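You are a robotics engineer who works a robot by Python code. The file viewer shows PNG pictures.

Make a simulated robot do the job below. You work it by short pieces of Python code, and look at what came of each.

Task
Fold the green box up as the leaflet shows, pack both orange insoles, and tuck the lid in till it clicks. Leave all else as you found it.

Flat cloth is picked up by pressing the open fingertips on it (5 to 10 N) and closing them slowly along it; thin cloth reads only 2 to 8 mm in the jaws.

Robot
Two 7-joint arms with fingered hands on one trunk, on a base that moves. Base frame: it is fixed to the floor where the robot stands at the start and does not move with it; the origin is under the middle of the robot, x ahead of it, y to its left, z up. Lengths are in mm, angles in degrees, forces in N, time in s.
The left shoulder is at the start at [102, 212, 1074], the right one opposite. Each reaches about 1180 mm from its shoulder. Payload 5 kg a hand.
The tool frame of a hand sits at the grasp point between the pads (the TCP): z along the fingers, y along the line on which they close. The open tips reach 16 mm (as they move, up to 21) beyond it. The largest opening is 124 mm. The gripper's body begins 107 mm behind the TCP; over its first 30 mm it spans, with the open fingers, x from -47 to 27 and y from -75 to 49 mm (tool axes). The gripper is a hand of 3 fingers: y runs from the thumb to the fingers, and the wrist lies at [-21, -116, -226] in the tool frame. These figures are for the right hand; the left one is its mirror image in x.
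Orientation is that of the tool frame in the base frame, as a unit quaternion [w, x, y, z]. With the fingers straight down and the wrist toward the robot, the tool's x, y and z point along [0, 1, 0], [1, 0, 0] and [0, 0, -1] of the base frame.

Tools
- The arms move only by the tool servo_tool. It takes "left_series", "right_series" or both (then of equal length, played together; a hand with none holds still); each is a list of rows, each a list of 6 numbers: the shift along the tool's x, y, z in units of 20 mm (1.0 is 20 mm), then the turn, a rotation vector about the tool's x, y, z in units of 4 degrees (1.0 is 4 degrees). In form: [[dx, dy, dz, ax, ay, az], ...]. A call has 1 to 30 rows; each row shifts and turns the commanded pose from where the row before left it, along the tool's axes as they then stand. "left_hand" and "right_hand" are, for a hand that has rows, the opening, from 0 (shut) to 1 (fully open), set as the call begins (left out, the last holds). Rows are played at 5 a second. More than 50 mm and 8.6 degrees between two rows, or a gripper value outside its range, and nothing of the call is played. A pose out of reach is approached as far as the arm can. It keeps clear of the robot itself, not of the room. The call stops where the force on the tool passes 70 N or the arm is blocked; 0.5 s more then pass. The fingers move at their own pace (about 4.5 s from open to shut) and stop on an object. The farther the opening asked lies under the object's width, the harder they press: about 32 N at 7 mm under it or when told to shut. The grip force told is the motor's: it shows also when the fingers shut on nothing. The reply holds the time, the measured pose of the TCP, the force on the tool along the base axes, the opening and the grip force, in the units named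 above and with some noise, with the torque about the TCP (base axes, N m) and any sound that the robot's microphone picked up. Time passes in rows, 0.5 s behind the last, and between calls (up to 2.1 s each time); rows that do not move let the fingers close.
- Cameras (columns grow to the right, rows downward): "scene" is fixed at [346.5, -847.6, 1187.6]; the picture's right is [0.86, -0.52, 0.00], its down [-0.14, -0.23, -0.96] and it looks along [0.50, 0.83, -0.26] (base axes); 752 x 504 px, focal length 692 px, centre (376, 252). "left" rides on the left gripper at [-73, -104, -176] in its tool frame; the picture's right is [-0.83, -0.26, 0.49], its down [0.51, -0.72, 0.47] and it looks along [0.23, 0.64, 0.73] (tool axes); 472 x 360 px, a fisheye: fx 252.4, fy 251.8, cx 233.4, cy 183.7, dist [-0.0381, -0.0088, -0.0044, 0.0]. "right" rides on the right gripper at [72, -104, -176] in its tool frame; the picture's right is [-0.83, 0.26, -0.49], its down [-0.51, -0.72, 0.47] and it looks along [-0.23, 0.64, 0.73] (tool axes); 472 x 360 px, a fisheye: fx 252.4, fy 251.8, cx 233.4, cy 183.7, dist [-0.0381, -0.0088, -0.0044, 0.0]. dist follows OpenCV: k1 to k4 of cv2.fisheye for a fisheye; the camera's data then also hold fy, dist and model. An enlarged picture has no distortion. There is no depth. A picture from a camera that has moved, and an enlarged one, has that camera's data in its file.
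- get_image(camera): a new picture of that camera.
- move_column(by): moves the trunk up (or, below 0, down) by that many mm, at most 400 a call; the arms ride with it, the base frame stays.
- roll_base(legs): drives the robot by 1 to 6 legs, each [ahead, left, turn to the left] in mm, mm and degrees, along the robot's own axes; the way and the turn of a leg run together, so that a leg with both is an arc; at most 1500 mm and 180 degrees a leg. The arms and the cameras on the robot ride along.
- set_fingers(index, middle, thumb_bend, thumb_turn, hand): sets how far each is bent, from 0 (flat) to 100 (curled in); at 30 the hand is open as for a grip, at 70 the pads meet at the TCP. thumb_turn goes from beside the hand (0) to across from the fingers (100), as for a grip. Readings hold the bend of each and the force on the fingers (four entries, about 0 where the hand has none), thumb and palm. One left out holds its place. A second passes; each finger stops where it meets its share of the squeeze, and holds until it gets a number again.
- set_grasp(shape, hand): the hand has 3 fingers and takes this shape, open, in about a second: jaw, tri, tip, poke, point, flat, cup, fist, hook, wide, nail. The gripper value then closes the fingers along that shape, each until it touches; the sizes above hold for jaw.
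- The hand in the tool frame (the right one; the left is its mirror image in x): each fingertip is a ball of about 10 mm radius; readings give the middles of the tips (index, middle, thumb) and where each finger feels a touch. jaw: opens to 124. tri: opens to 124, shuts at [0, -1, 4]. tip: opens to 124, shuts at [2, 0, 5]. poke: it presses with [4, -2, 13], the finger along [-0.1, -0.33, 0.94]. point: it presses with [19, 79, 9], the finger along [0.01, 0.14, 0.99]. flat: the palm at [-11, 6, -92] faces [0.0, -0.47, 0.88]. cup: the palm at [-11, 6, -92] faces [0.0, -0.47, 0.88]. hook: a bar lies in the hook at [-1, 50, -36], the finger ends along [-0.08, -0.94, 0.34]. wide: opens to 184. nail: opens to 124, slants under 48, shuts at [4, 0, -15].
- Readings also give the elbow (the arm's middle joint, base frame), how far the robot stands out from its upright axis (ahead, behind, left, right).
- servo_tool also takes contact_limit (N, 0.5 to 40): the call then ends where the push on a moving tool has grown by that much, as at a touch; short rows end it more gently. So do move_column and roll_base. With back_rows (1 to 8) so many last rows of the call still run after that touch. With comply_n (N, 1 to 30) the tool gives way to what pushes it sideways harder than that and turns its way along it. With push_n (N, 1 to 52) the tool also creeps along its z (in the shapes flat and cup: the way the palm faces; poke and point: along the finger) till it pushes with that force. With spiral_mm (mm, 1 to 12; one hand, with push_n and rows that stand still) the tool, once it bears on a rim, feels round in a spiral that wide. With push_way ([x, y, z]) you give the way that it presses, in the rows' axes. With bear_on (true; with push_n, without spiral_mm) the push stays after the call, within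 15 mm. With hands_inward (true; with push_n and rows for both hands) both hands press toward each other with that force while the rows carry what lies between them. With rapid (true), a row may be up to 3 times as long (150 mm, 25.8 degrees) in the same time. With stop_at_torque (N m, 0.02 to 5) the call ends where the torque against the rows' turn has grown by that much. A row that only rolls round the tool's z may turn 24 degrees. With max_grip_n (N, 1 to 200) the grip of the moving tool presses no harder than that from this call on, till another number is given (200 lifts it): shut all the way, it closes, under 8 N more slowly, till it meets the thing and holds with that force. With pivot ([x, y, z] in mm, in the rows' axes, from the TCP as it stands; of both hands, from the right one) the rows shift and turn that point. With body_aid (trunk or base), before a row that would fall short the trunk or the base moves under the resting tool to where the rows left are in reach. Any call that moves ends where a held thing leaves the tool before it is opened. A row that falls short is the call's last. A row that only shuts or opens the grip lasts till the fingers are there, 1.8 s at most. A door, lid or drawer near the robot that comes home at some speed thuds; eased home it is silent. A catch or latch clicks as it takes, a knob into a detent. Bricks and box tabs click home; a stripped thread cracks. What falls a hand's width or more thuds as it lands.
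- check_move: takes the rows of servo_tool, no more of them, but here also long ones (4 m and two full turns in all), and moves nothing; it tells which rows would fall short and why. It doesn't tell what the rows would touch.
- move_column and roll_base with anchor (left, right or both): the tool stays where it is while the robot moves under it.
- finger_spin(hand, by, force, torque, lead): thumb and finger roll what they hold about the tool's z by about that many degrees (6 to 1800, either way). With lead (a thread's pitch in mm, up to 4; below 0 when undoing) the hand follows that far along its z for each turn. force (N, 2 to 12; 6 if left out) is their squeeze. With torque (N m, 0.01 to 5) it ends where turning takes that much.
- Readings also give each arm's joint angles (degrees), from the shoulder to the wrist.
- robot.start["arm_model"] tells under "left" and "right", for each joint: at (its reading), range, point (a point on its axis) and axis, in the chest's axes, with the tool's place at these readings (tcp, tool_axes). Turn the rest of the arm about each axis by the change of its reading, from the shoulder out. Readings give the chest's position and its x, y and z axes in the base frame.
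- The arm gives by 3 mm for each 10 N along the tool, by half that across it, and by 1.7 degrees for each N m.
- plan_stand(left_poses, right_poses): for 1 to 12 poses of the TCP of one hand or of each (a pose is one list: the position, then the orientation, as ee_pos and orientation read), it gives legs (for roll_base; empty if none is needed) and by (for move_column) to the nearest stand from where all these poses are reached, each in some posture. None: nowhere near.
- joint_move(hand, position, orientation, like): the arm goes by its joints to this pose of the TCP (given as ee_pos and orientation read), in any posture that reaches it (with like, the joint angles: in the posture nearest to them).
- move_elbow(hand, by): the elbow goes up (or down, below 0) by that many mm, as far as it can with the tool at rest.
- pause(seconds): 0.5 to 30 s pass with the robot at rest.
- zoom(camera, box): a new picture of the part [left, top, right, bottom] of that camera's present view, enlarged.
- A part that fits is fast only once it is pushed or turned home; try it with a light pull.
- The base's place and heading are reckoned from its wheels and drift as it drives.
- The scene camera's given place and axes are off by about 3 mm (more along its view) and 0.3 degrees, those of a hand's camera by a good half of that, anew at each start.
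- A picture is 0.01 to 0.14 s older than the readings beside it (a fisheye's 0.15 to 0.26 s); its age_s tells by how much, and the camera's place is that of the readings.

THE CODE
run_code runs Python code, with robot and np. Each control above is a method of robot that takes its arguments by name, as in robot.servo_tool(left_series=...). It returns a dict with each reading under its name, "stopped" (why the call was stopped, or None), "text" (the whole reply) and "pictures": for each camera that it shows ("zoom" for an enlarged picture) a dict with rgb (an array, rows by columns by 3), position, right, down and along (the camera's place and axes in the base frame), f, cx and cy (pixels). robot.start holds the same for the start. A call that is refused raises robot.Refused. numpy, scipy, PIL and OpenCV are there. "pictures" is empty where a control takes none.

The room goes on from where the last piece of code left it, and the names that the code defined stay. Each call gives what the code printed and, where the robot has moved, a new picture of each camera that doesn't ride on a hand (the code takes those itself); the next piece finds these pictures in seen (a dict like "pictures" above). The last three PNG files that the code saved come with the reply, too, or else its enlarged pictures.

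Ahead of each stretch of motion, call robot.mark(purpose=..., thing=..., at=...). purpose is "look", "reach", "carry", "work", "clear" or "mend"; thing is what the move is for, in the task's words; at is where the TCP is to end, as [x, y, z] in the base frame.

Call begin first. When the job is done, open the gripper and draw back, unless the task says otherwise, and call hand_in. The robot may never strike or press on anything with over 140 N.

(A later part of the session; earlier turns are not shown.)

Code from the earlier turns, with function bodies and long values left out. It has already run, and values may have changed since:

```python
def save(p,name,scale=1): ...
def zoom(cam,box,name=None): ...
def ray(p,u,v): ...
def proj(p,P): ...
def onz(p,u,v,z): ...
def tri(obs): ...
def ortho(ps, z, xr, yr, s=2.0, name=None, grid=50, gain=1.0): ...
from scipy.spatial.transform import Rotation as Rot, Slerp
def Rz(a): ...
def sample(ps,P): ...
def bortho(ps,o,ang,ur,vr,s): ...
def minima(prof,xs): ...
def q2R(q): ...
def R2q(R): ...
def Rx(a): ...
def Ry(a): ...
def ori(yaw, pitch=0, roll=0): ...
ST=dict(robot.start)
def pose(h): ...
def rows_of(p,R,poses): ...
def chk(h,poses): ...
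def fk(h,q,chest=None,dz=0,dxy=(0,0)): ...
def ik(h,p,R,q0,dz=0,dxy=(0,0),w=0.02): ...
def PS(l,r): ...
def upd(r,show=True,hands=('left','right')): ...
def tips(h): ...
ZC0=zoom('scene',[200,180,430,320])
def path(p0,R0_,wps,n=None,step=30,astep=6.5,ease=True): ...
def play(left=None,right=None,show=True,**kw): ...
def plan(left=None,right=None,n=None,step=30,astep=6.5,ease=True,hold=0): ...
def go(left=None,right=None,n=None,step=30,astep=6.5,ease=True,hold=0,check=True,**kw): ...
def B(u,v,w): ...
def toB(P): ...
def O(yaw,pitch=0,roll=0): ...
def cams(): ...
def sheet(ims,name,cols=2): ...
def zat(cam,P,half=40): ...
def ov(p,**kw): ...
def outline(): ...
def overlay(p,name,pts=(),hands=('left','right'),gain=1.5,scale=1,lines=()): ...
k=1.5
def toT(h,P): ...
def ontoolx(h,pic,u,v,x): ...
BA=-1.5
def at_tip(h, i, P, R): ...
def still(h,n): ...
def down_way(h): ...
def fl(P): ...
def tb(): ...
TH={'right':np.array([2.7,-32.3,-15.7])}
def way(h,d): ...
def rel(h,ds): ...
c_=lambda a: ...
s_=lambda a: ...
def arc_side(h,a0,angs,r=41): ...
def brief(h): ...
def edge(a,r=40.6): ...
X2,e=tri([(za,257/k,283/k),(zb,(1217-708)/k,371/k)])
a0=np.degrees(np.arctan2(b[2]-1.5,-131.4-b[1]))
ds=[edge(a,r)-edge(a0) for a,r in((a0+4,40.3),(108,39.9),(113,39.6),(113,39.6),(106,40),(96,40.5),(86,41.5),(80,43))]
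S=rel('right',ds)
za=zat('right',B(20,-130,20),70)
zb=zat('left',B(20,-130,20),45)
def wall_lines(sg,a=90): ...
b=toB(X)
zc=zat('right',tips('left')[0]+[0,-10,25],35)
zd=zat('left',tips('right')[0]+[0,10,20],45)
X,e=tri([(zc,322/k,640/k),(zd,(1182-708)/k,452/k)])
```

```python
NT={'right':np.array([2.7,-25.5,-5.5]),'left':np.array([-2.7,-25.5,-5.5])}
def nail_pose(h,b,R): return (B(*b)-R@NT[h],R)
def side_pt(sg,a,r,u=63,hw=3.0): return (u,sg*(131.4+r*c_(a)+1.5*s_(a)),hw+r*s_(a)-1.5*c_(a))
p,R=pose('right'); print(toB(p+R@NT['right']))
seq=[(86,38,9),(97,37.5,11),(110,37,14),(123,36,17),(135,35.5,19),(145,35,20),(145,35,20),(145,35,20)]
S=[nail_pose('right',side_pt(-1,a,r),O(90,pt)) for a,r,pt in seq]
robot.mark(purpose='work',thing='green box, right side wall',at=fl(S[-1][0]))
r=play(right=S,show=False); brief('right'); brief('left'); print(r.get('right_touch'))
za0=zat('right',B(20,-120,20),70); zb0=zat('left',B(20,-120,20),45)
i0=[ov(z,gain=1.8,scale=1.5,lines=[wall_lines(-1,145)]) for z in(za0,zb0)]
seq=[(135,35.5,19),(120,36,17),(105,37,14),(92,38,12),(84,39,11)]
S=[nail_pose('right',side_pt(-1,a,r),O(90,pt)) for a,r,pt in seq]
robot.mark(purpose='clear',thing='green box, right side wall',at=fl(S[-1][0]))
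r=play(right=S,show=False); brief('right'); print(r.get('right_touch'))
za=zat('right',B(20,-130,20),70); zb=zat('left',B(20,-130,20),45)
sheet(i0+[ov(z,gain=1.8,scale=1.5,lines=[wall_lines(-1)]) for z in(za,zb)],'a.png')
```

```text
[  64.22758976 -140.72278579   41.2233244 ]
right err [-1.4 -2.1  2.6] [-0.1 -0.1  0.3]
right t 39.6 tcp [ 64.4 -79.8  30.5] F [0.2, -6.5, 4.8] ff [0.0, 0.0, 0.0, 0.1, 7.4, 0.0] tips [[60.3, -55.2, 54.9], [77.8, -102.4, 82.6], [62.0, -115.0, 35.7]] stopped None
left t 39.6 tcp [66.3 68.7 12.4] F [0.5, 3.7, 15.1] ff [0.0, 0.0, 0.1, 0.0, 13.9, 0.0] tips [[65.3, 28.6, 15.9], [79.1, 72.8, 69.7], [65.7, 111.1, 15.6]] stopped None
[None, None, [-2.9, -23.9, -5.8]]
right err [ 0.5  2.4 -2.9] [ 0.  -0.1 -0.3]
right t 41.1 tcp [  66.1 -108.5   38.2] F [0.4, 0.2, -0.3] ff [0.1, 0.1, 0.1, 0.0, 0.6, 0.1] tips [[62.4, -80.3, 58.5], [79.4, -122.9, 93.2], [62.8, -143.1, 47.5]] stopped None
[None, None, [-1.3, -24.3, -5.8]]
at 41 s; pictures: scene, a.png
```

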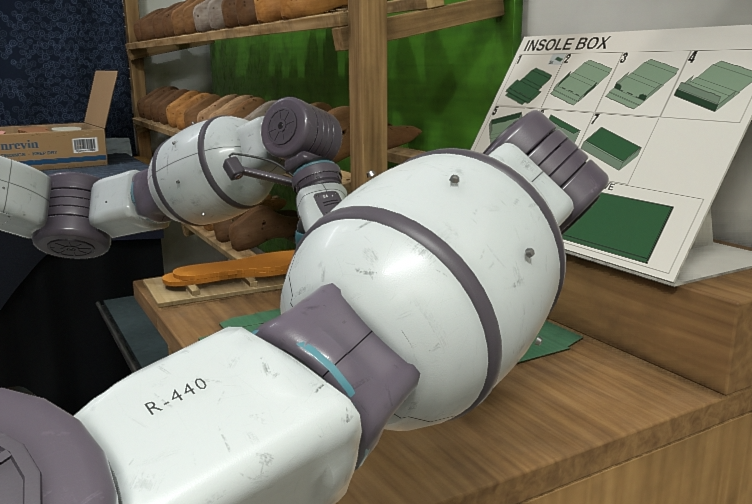

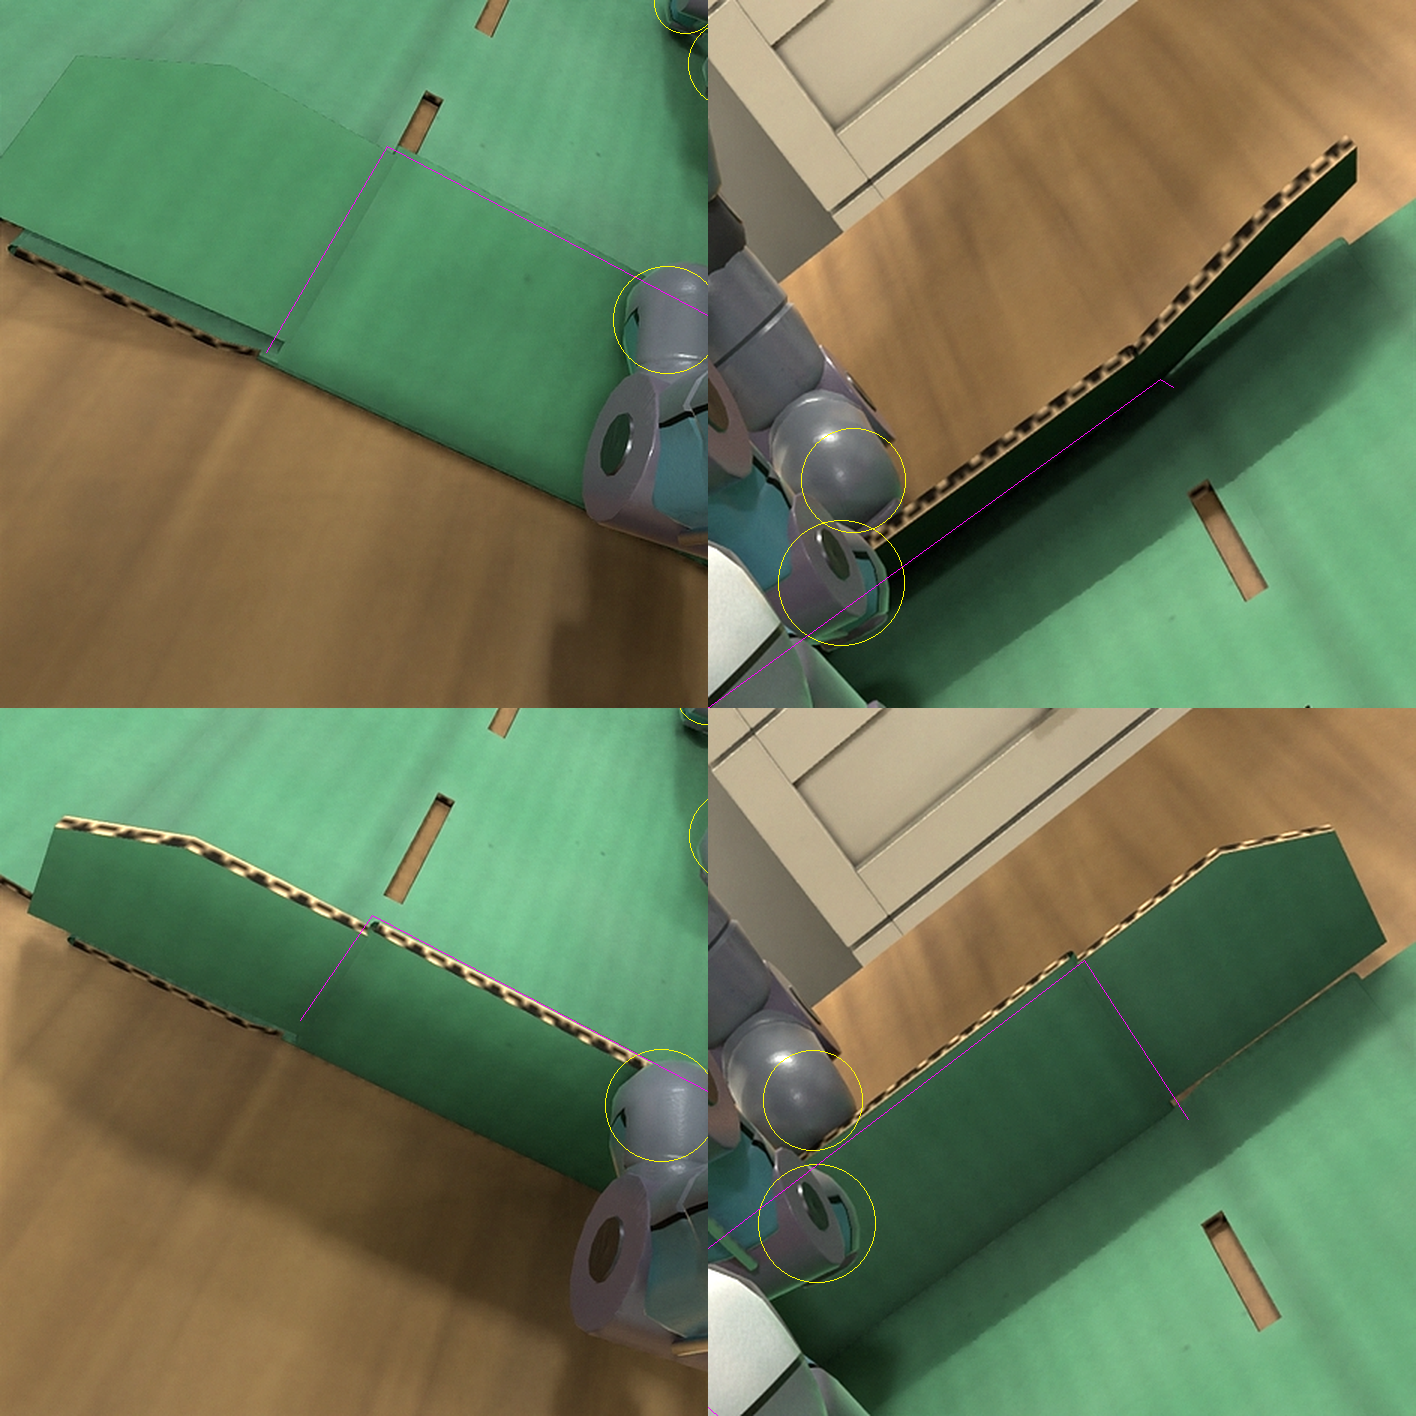

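```python
for ob in([(za0,395/k,147/k),(zb0,(1128-708)/k,348/k)],[(za,375/k,(925-708)/k),(zb,(1072-708)/k,(953-708)/k)],[(za,292/k,(1037-708)/k),(zb,(1172-708)/k,(1102-708)/k)],[(za,63/k,(822-708)/k),(zb,(1331-708)/k,(828-708)/k)],[(za,28/k,(911-708)/k),(zb,(1386-708)/k,(941-708)/k)]):
    X,e=tri(ob); b=toB(X); print(b.round(1),e,np.degrees(np.arctan2(b[2]-3,-132-b[1])))
print(ST['robot x, y, heading'],ST['chest position'])
```

```text
[   4.3 -103.3   30.7] [0.5, 0.5] 135.98461219173333
[   4.  -134.    43.5] [0.1, 0.1] 87.10302574148795
[   3.2 -136.8    3.9] [0.5, 0.5] 10.685977019561006
[ -48.5 -135.8   31.4] [0.0, 0.0] 82.3320602489941
[ -49.1 -137.4    4.5] [0.2, 0.2] 15.418629309041346
[-0.3, -2.7, 0.1] [65.8, 0.1, 1178.5]
at 41 s; pictures: none, as the robot has not moved
```

```python
r=upd(robot.pause(seconds=1.5))
```

```text
time: 42.6
left_ee_pos: [718.8, -114.6, 871.3]
left_ft_force: [0.5, 2.8, 13.2]
left_mean force: [0.29, 2.49, 13.45]
left_still pressing with: 14
left_wrist_torque: [0.55, -0.07, 0.02]
left_gripper_width: 62.0
left_grasp_force: 0.1
left_bend: [53.0, 93.0, 46.0, 100.0]
left_finger forces: [0.1, 0.1, 0.1, 0.1, 13.3, 0.0]
left_fingertips: [[-1.0, 40.1, -3.2], [13.3, -3.7, -57.2], [-1.0, -41.6, -4.7]]
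left_touch: [-, -, [4.4, -39.9, 7.5]]
right_ee_pos: [715.5, -291.2, 897.5]
right_ft_force: [-0.4, -1.9, -0.4]
right_mean force: [0.03, -1.18, -0.11]
right_wrist_torque: [-0.04, 0.0, -0.01]
right_gripper_width: 40.4
right_grasp_force: 0.0
right_bend: [67.0, 93.0, 50.0, 100.0]
right_finger forces: [0.0, 0.1, 0.1, 0.0, 1.2, 0.0]
right_fingertips: [[3.9, 31.5, -14.5], [-13.4, -3.5, -56.7], [3.8, -31.7, -16.6]]
right_touch: [-, -, [-2.2, -23.4, -5.7]]
at 43 s; pictures: scene
```

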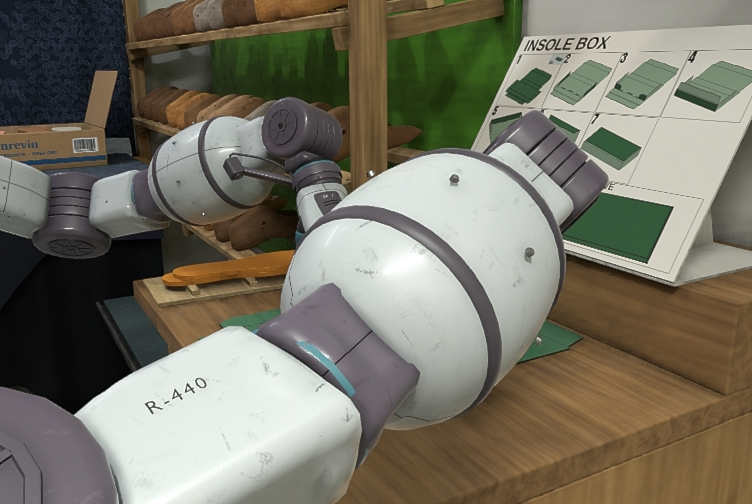

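```python
seq=[(81,39.5,11),(74,43,10),(74,52,9)]
S=[nail_pose('right',side_pt(-1,a,r),O(90,pt)) for a,r,pt in seq]
robot.mark(purpose='clear',thing='green box, right side wall',at=fl(S[-1][0]))
r=play(right=S,show=False); brief('right')
za=zat('right',B(20,-130,20),70); zb=zat('left',B(20,-130,20),45)
sheet([ov(z,gain=1.8,scale=1.5,lines=[wall_lines(-1)]) for z in(za,zb)],'a.png')
```

```text
right err [ 0.7 -0.5 -0.3] [0.1 0.2 0. ]
right t 43.6 tcp [  66.5 -121.6   50.8] F [-0.3, 0.7, -0.8] ff [0.0, 0.0, 0.1, 0.0, 0.1, 0.0] tips [[62.6, -92.8, 70.1], [80.1, -134.0, 106.2], [62.7, -155.5, 62.2]] stopped None
at 44 s; pictures: scene, a.png
```

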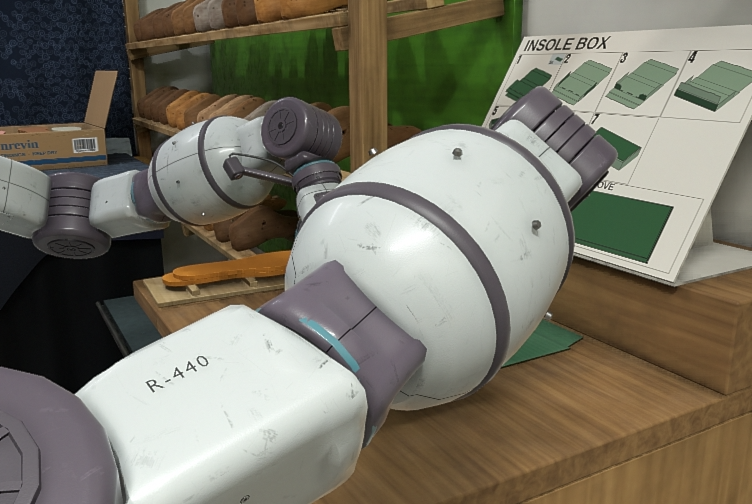

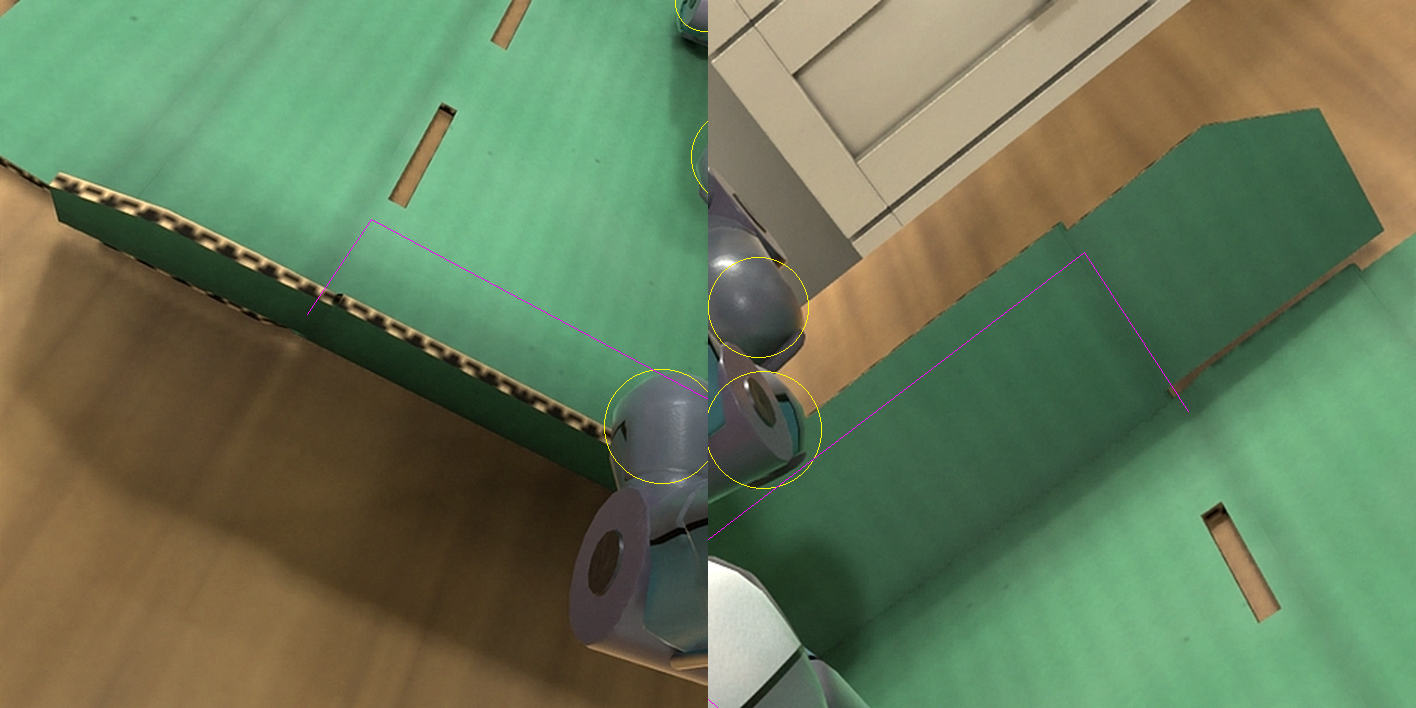

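```python
for ob in([(za,339/k,298/k),(zb,(1060-708)/k,222/k)],[(za,56/k,180/k),(zb,(1319-708)/k,108/k)],[(za,59/k,219/k),(zb,(1383-708)/k,230/k)]):
    X,e=tri(ob); b=toB(X); print(b.round(1),e,np.degrees(np.arctan2(b[2]-3,-132-b[1])))
za=zat('right',B(0,-135,10),30); zb=zat('left',B(0,-135,10),30)
sheet([ov(z,gain=2,scale=1.5) for z in(za,zb)],'a.png')
```

```text
[   4.4 -149.    41.5] [0.3, 0.3] 66.1205212741809
[ -48.3 -146.1   29.4] [0.6, 0.6] 61.85534808206523
[ -48.5 -138.7    4.5] [0.2, 0.2] 12.573408931208302
at 44 s; pictures: a.png
```

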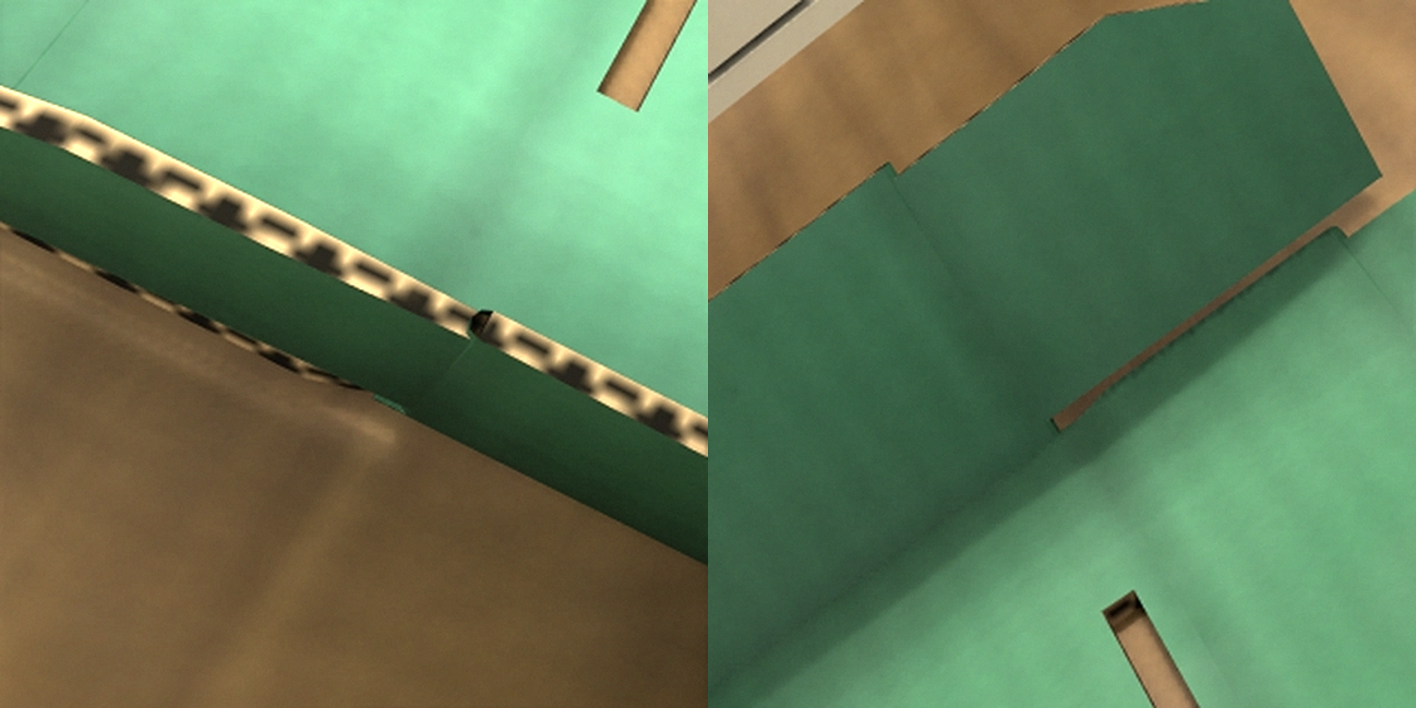

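```python
robot.mark(purpose='reach',thing='green box: left side wall (left hand) and floor (right hand)',at=fl(B(63,152,14)))
go(left=[(B(63,85,26),O(-90,3)),(B(63,138,25),O(-90,7)),(B(63,150,14),O(-90,7))],
   right=[(B(62,-80,52),O(70,4)),(B(60,-62,36),O(62,1)),(B(60,-60,7),O(60,0.5))],n=9,left_hand=0.42,show=False)
robot.mark(purpose='work',thing='green box, hold its floor down',at=fl(B(60,-60,0)))
r=upd(robot.servo_tool(right_series=still('right',6),push_n=20,bear_on=True)); tb()
za=zat('left',tips('left')[2]+[0,0,-5],45); zb=zat('right',tips('left')[2]+[0,0,-5],22); zc=zat('scene',tips('left')[2],60)
sheet([ov(z,gain=1.8,scale=1.5) for z in(za,zb)],'a.png'); overlay(zc,'b.png')
```

```text
left err [ 0.1 -0.2 -9.6] [-1.3  0.4 -0. ]
right err [0.5 1.9 1.6] [ 0.  -0.2  0.3]
time: 48.2
left_ee_pos: [717.5, -33.1, 863.8]
left_ft_force: [0.0, 0.7, -0.4]
left_mean force: [0.11, -0.06, 0.01]
left_wrist_torque: [-0.02, -0.01, 0.02]
left_gripper_width: 51.7
left_grasp_force: 0.0
left_bend: [60.0, 93.0, 43.0, 100.0]
left_finger forces: [0.1, 0.1, 0.0, 0.1, 0.0, 0.0]
left_fingertips: [[-1.9, 35.8, -10.9], [13.3, -3.7, -57.2], [-2.5, -36.9, -12.5]]
right_ee_pos: [711.7, -241.6, 857.1]
right_ft_force: [-0.8, -0.6, 19.7]
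right_mean force: [0.14, -0.16, 12.12]
right_still pressing with: 20
right_wrist_torque: [0.13, 0.08, 0.0]
right_gripper_width: 41.2
right_grasp_force: 0.0
right_bend: [69.0, 93.0, 50.0, 100.0]
right_finger forces: [12.4, 0.0, 0.0, 0.0, 7.9, 0.0]
right_fingertips: [[3.0, 30.5, -15.4], [-13.4, -3.5, -56.7], [3.8, -31.7, -16.6]]
right_touch: [[8.4, 25.2, -4.9], -, [1.3, -31.6, -5.8]]
right joints allow a turn about the tool's z of: [170.0, -160.0]
left tips(box) [[59.8, 116.2, 20.5], [75.3, 161.9, 60.6], [59.3, 188.4, 11.7]]
right tips(box) [[73.8, -30.8, 13.8], [70.6, -69.0, 54.6], [42.0, -84.3, 14.0]]
at 48 s; pictures: scene, a.png, b.png
```

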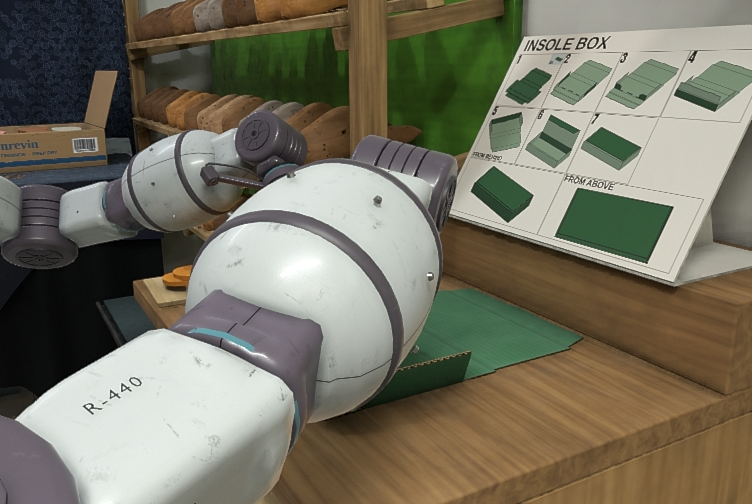

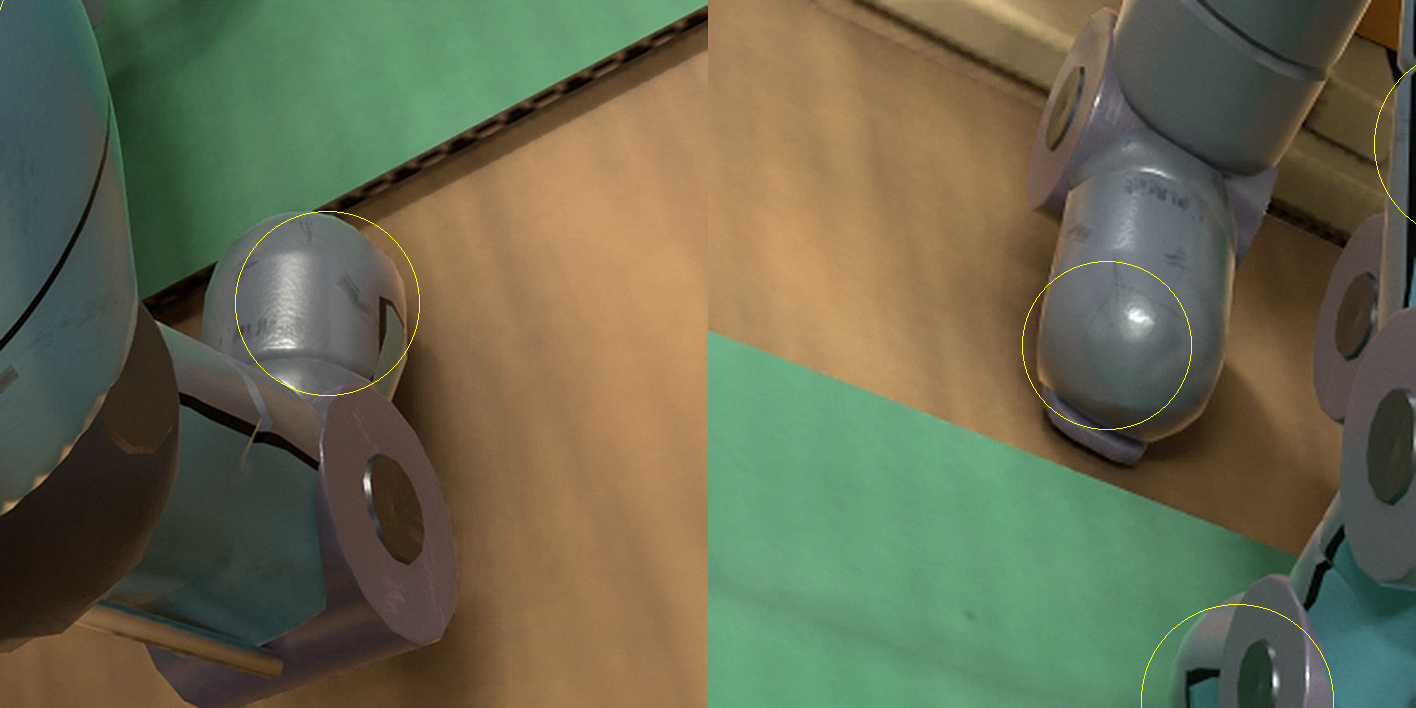

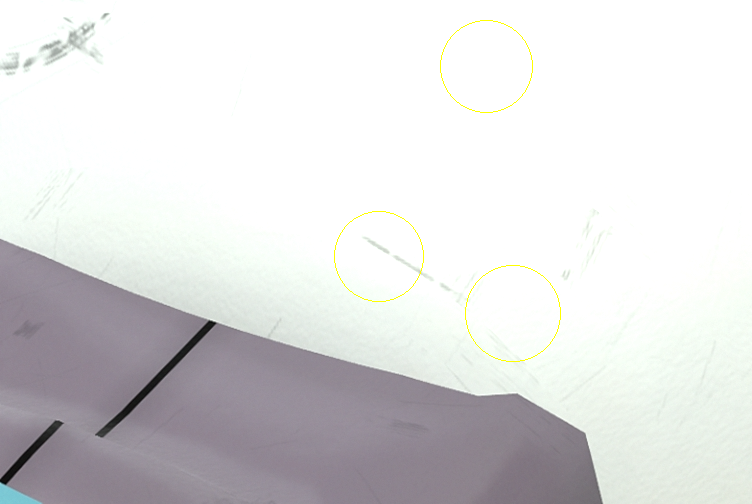

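```python
import time
def cmd_pose(h,n=6):
    # the commanded pose, fitted to the fingertips that check_move reports for a few virtual shifts
    rng=np.random.default_rng(1); A=[];Bq=[]
    D=[(0,0,0),(60,0,-20),(-60,0,-20),(0,60,-20),(0,-60,-20),(0,0,-80)][:n]
    for d in D:
        d=np.array(d,float)+rng.uniform(-1,1,3)
        r=robot.check_move(**{h+'_series':[[float(x) for x in d/20]+[0,0,0]]})
        T=np.array(r[h+' fingertips at the last pose, as now bent (base frame)'])
        A+=list(np.array(ST[h+'_fingertips'])+d); Bq+=list(T)
    A=np.array(A);Bq=np.array(Bq)
    R=Rot.align_vectors(Bq-Bq.mean(0),A-A.mean(0))[0].as_matrix(); p=Bq.mean(0)-R@A.mean(0)
    return p,R,float(np.abs(A@R.T+p-Bq).max())
t=time.time()
for h in('left','right'):
    p,R,e=cmd_pose(h); p0,R0_=pose(h); print(h,(p-p0).round(1),Rot.from_matrix(R@R0_.T).as_rotvec(degrees=True).round(2),e)
print(time.time()-t)
```

```text
left [ 1.4 -0.   0.4] [ 0.28 -0.04  0.05] 0.8592459185390453
right [ -1.4  -0.6 -10.5] [-0.37  0.42  0.25] 1.7281025150671212
1.4889190196990967
at 48 s; pictures: scene
```

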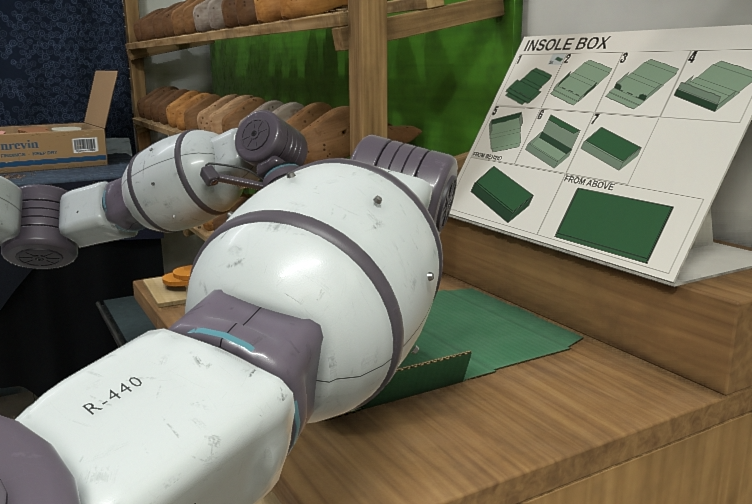

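```python
_CP={}
def cpose(h):
    key=(h,ST['time'])
    if key not in _CP:
        p,R,e=cmd_pose(h); p0,R0_=pose(h)
        if np.degrees(Rot.from_matrix(R@R0_.T).magnitude())<0.6: R=R0_
        _CP[key]=(p,R)
    return _CP[key]
def play(left=None,right=None,show=False,**kw):
    S={h:v for h,v in(('left',left),('right',right)) if v is not None}
    args={h+'_series':rows_of(*cpose(h),v) for h,v in S.items()}
    r=robot.servo_tool(**args,**kw); upd(r,show)
    for h,v in S.items():
        p,R=pose(h); print(h,'err',(p-v[-1][0]).round(1),np.round(Rot.from_matrix(R@v[-1][1].T).as_rotvec(degrees=True),1),'touch',r.get(h+'_touch'))
    for l in r['text'].split('\n'):
        if not l.startswith(('left_','right_','time','trunk','robot x','stands','chest','left joints','right joints')): print('>>',l)
    return r
def plan(left=None,right=None,n=None,step=30,astep=6.5,ease=True,hold=0):
    S={h:v for h,v in(('left',left),('right',right)) if v is not None}
    m=max(len(path(*cpose(h),v,None,step,astep,ease)) for h,v in S.items())
    n=max(n or 0,m)
    out={h:path(*cpose(h),v,n,step,astep,ease) for h,v in S.items()}
    return {h:v+[v[-1]]*hold for h,v in out.items()}
def rel(h,ds):
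    p,R=cpose(h); return [(p+Rz(BA)@np.array(d,float),R) for d in ds]
S=rel('left',[(0,-1.5,-1.2),(0,-4,-1.6),(0,-7,-1.6),(0,-9.5,-1.6),(0,-11,-1.6)])
robot.mark(purpose='work',thing='green box, left side wall',at=fl(S[-1][0]))
r=play(left=S,push_n=2,push_way=way('left',(0,0,-1))); brief('left')
za=zat('left',tips('left')[2]+[0,0,-5],45); zb=zat('right',tips('left')[2]+[0,0,-5],22)
sheet([ov(z,gain=1.8,scale=1.5,lines=[outline()]) for z in(za,zb)],'a.png')
```

```text
left err [-0.6  0.5  1.7] [0.1 0.  0.1] touch [None, None, [0.9, -31.0, -2.4]]
left t 49.7 tcp [ 62.4 139.6   5.1] F [0.2, 2.5, 3.3] ff [0.1, 0.0, 0.1, 0.0, 4.9, 0.0] tips [[60.6, 105.7, 21.0], [76.1, 151.3, 61.1], [60.5, 178.6, 12.8]] stopped None
at 50 s; pictures: scene, a.png
```

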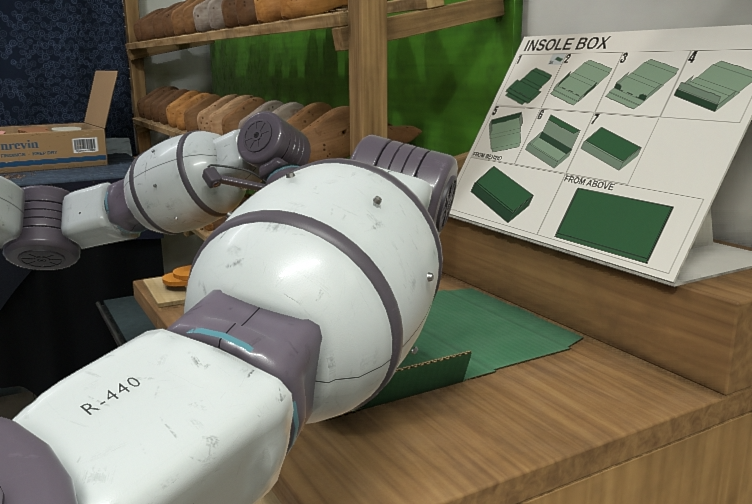

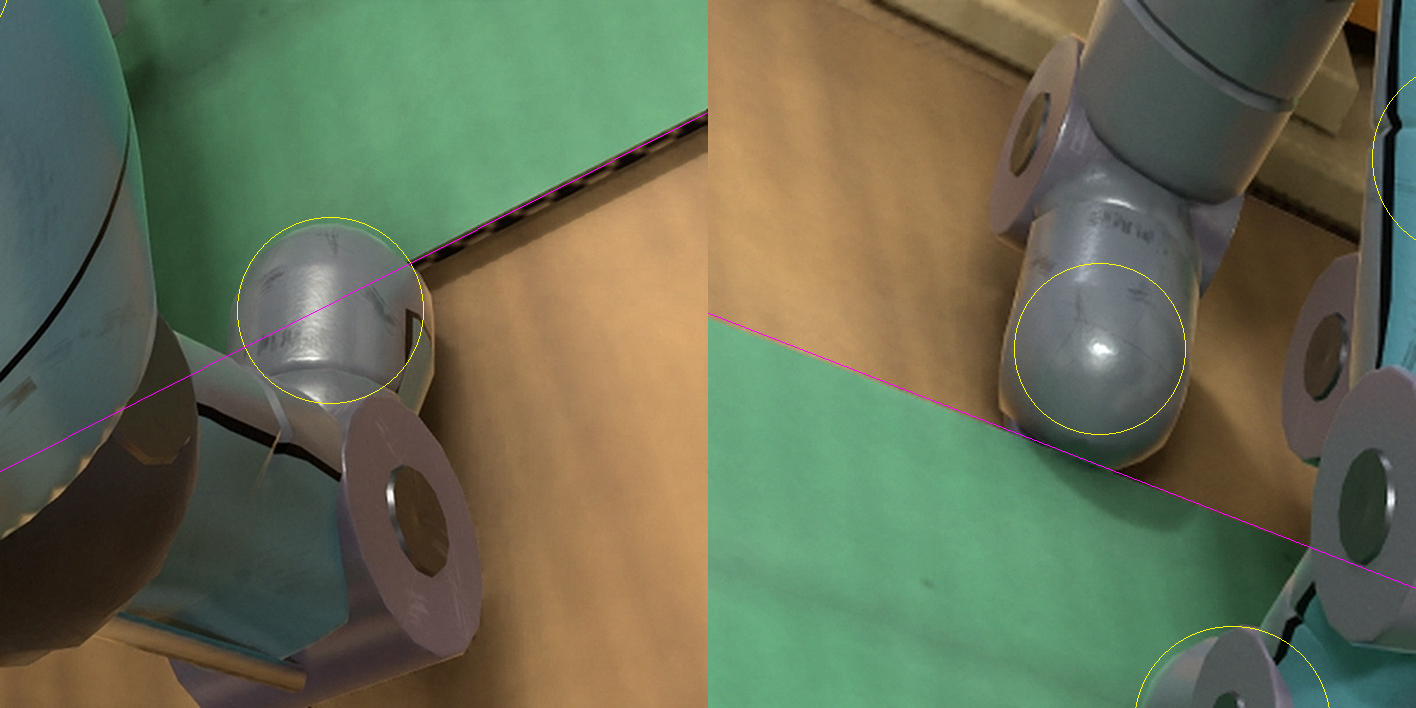

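```python
S=rel('left',[(0,-1.2,0.5),(0,-1.5,1.5),(0,-1.5,3),(0,-1.7,6),(0,-2.3,10),(0,-3.3,14),(0,-4.5,17),(0,-5.5,19)])
robot.mark(purpose='work',thing='green box, left side wall',at=fl(S[-1][0]))
r=play(left=S,push_n=7.5,push_way=way('left',(0,-1,0))); brief('left'); brief('right')
za=zat('left',tips('left')[2]+[-20,0,-5],60); zb=zat('right',tips('left')[2]+[-20,0,-10],32)
sheet([ov(z,gain=1.8,scale=1.5,lines=[outline()]) for z in(za,zb)],'a.png')
```

```text
left err [-0.3  2.3 -1.5] [-0.1 -0.  -0.2] touch [None, None, [-7.4, -30.3, -4.3]]
left t 51.8 tcp [ 61.8 135.2  19.1] F [-0.7, 7.1, -0.2] ff [0.0, 0.0, 0.0, 0.0, 10.5, 0.0] tips [[59.9, 101.3, 35.0], [75.5, 147.0, 75.1], [58.9, 173.1, 26.8]] stopped None
right t 51.8 tcp [ 60.8 -58.5  -0.7] F [0.0, -2.1, 21.0] ff [16.0, 0.0, 0.0, 0.0, 4.7, 0.0] tips [[73.1, -30.9, 15.5], [69.8, -69.4, 55.9], [42.3, -83.7, 14.9]] stopped None
at 52 s; pictures: scene, a.png
```

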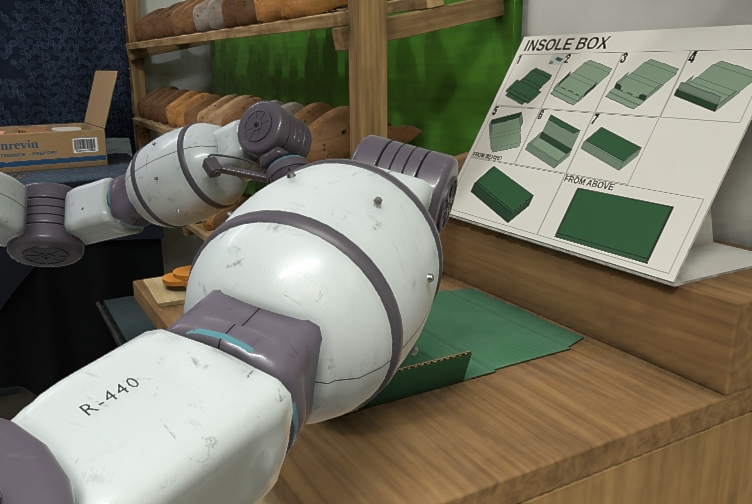

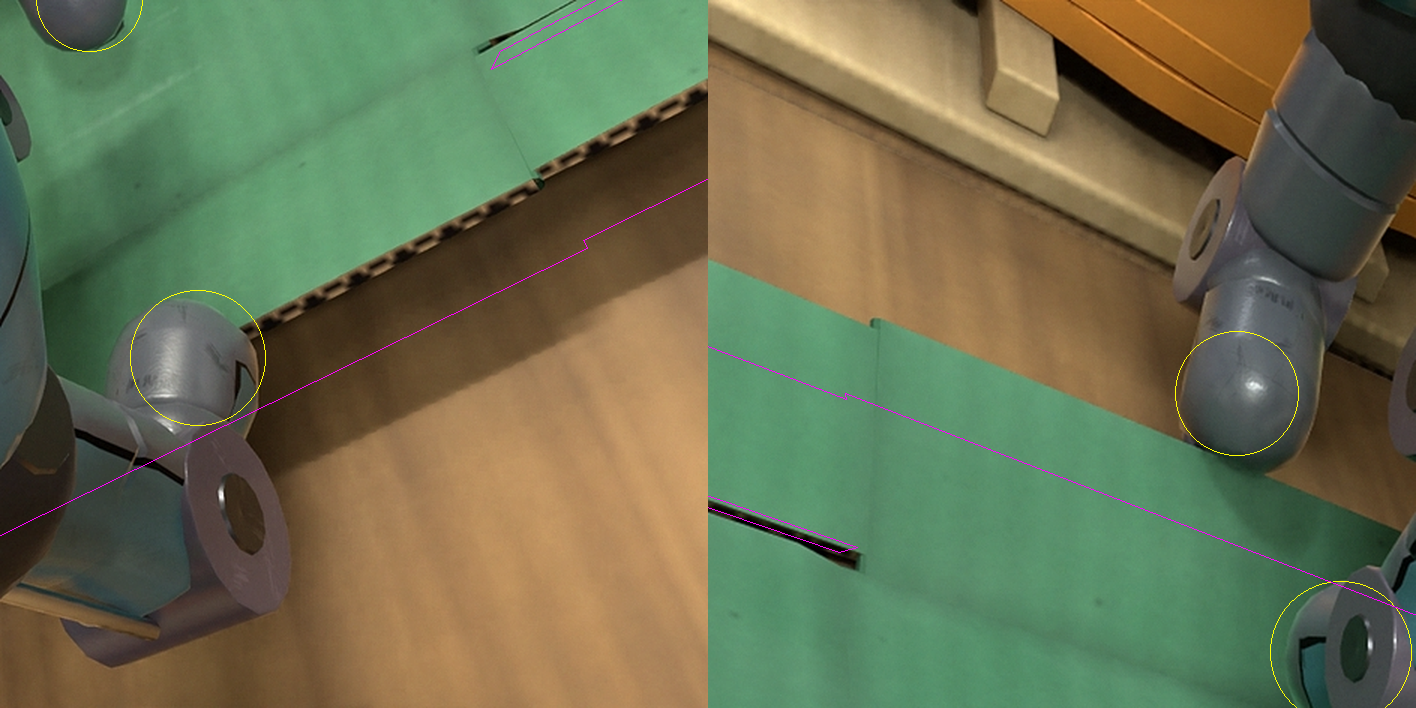

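```python
for ob in([(za,536/k,180/k),(zb,(877-708)/k,319/k)],[(za,479/k,52/k),(zb,(861-708)/k,556/k)]):
    X,e=tri(ob); b=toB(X); print(b.round(1),e)
X,e=tri([(za,182/k,368/k),(zb,(1248-708)/k,408/k)]); print('ball',toB(X).round(1),toT('left',X).round(1),e)
zb2=zat('right',tips('left')[2]+[0,0,-7],12); overlay(zb2,'a.png',hands=(),gain=2,scale=2)
```

```text
[  3.4 167.2  18.6] [0.3, 0.3]
[  3.  131.5   4.3] [0.2, 0.2]
ball [ 61.9 172.9  25.7] [ -0.1 -36.4 -12. ] [0.4, 0.4]
at 52 s; pictures: a.png
```

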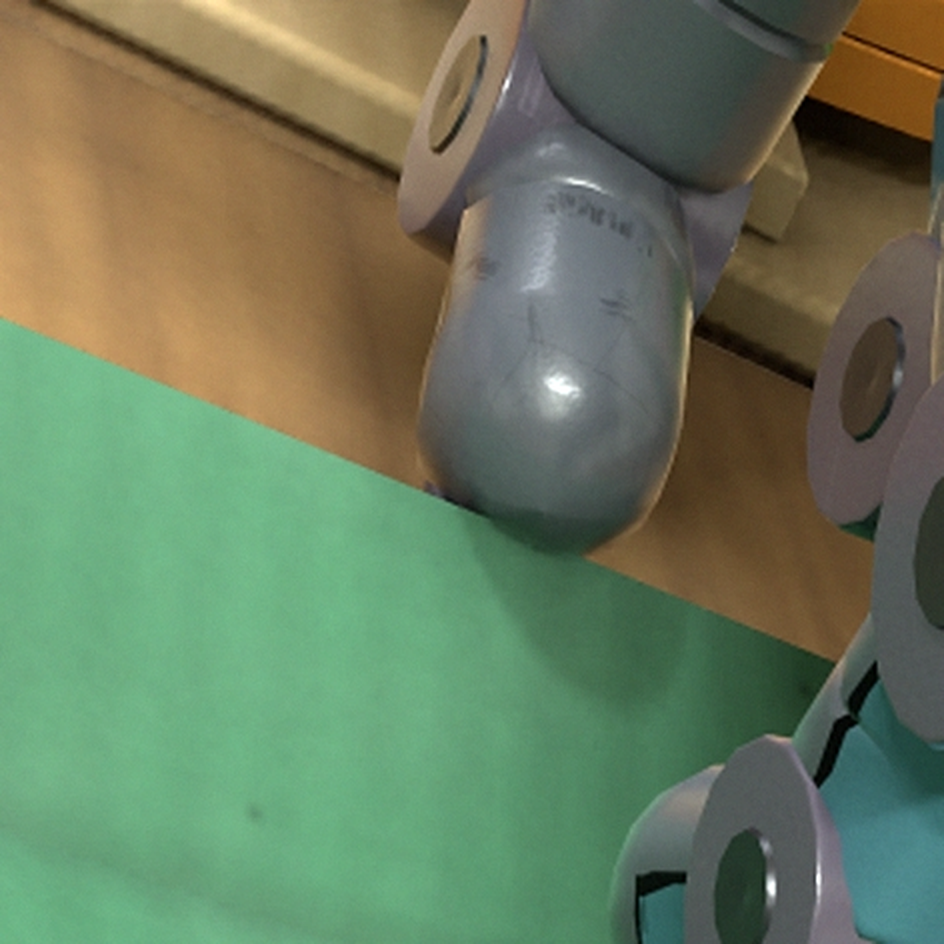

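```python
BO=B(0.3,-1.5,0)
def edgeS(sg,a,r=40.6): return np.array([0,sg*(131.4+r*c_(a)),1.5+r*s_(a)])
NT['left']=np.array([-2.5,-31,-2.5])
def arc_pitch(h,ds,dps):
    p,R=cpose(h); n0=p+R@NT[h]; out=[]
    for d,dp in zip(ds,dps):
        R1=R@Rx(-dp); out.append((n0+Rz(BA)@np.array(d,float)-R1@NT[h],R1))
    return out
print(np.round(O(-90,5)@Rx(-5)-O(-90,10),3).max())
S=arc_pitch('left',[edgeS(1,a)-edgeS(1,22) for a in(26,33,40,47,54,59)],[1,3,5,7,9,10])
robot.mark(purpose='work',thing='green box, left side wall',at=fl(S[-1][0]))
r=play(left=S,push_n=5,push_way=way('left',(0,-c_(45),-s_(45)))); brief('left')
if ST['left_finger forces'][4]>2:
    S=arc_pitch('left',[edgeS(1,a)-edgeS(1,59) for a in(64,72,80,88,94)],[1,2,3,4,5])
    robot.mark(purpose='work',thing='green box, left side wall',at=fl(S[-1][0]))
    r=play(left=S,push_n=2.5,push_way=way('left',(0,-c_(75),-s_(75)))); brief('left'); brief('right')
za=zat('left',B(20,130,20),70); zb=zat('right',B(20,130,20),45)
sheet([ov(z,gain=1.8,scale=1.5,lines=[wall_lines(1)]) for z in(za,zb)],'a.png')
```

```text
-0.0
left err [-2.4 -0.1 -1.3] [0.5 0.2 0.1] touch [None, None, [1.6, -31.1, -2.1]]
left t 53.8 tcp [ 60.9 118.9  44.4] F [-0.1, 4.7, 1.0] ff [0.0, 0.0, 0.0, 0.0, 4.7, 0.0] tips [[59.2, 88.2, 65.7], [74.8, 139.9, 97.6], [57.9, 157.6, 45.8]] stopped None
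left err [-3.   0.7  0.4] [0.2 0.2 0.5] touch [None, None, [3.5, -31.3, -1.4]]
left t 55.3 tcp [60.1 94.3 51.9] F [0.2, 3.8, -0.5] ff [0.1, 0.0, 0.0, 0.0, 2.9, 0.1] tips [[58.5, 65.6, 76.0], [73.8, 120.2, 103.0], [56.9, 132.9, 49.7]] stopped None
right t 55.3 tcp [ 61.3 -57.4  -2. ] F [-1.4, -2.6, 20.3] ff [15.9, 0.1, 0.0, 0.0, 4.5, 0.0] tips [[73.4, -29.5, 14.6], [70.3, -68.3, 54.6], [43.3, -82.6, 13.6]] stopped None
at 55 s; pictures: scene, a.png
```

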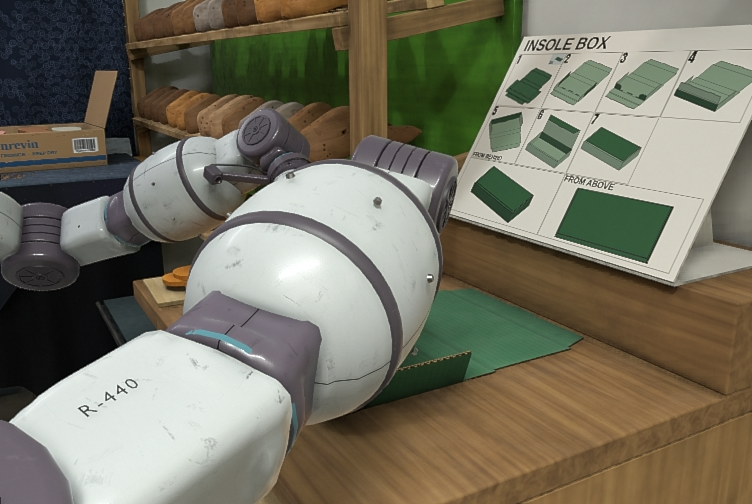

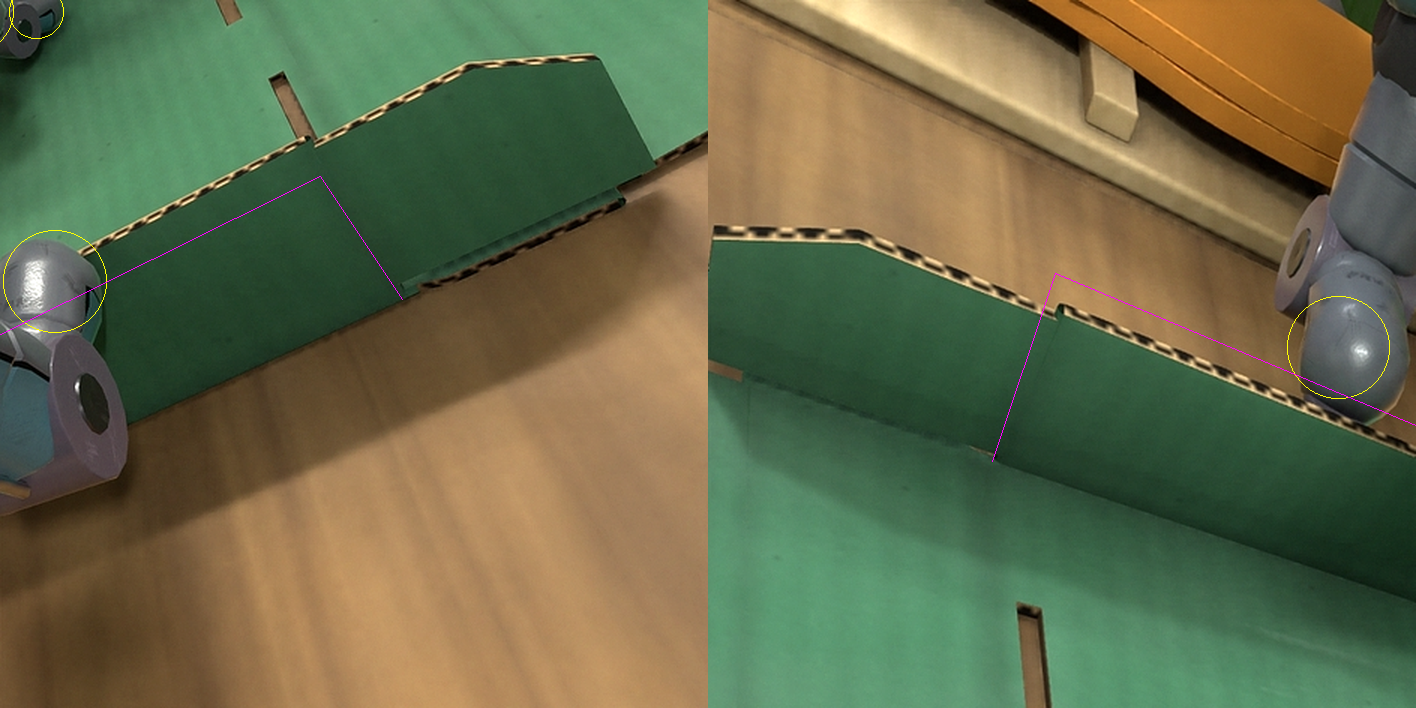

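```python
X,e=tri([(za,306/k,138/k),(zb,(1063-708)/k,308/k)]); b=toB(X); a0=np.degrees(np.arctan2(b[2]-2,b[1]-131.4)); print(b.round(1),e,a0)
p,R=pose('left'); print('nail',toB(p+R@NT['left']))
ds=[edgeS(1,a,r)-edgeS(1,a0) for a,r in((a0+5,40.3),(116,39.6),(126,38.8),(134,38.5),(134,38.5),(134,38.5),(124,38.8),(108,39.5),(92,40),(78,40),(66,40))]
S=arc_pitch('left',ds,[0,0,0,0,0,0,-1,-3,-5,-8,-11])
def ear_pt(sg,th,be,r,s,off):
    a=np.array([0,sg*c_(th),s_(th)]); n=np.array([0,-sg*s_(th),c_(th)]); U=np.array([1.,0,0])
    e=-c_(be)*U+s_(be)*n; m=-s_(be)*U-c_(be)*n
    return np.array([3.8,sg*131.4,1.5])+s*a+r*e+off*m
TH['left']=np.array([-1.5,-36.9,-12.5])
def th_pose(h,b,R): return (B(*b)-R@TH[h],R)
print(toB(S[-1][0]+S[-1][1]@TH['left']), ear_pt(1,62,0,34,29,17))
S+=path(*S[-1],[th_pose('left',(52,169,36),O(-88,9)),th_pose('left',(-30,162,21),O(-80,6))],n=6)
robot.mark(purpose='work',thing='green box, left side wall',at=fl(S[-1][0]))
r=play(left=S); brief('left')
def ear_lines(sg,th,be): return [B(*ear_pt(sg,th,be,r,s,0)) for r,s in((0,3.6),(53,3.6),(53,29.6),(32,39),(0,39),(0,3.6))]
za=zat('left',B(10,140,20),70); zb=zat('right',B(0,140,20),45)
sheet([ov(z,gain=1.8,scale=1.5,lines=[wall_lines(1,66),ear_lines(1,66,0)]) for z in(za,zb)],'a.png')
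```

```text
[  2.6 120.9  42.3] [0.6, 0.6] 104.58984958095556
nail [ 57.50068349 123.8006612   42.06899637]
[ 61.79500591 157.20537995  46.32353024] [-30.2        160.0247844   19.12446363]
left err [ 1.4 -1.3 -1.2] [-0.1  0.1 -0.3] touch None
left t 59.8 tcp [-20.5 123.6  11.2] F [0.1, 0.7, -0.2] ff [0.1, 0.1, 0.0, 0.1, 0.0, 0.0] tips [[-16.5, 89.3, 25.8], [-8.9, 135.5, 67.7], [-29.8, 160.1, 20.4]] stopped None
at 60 s; pictures: scene, a.png
```

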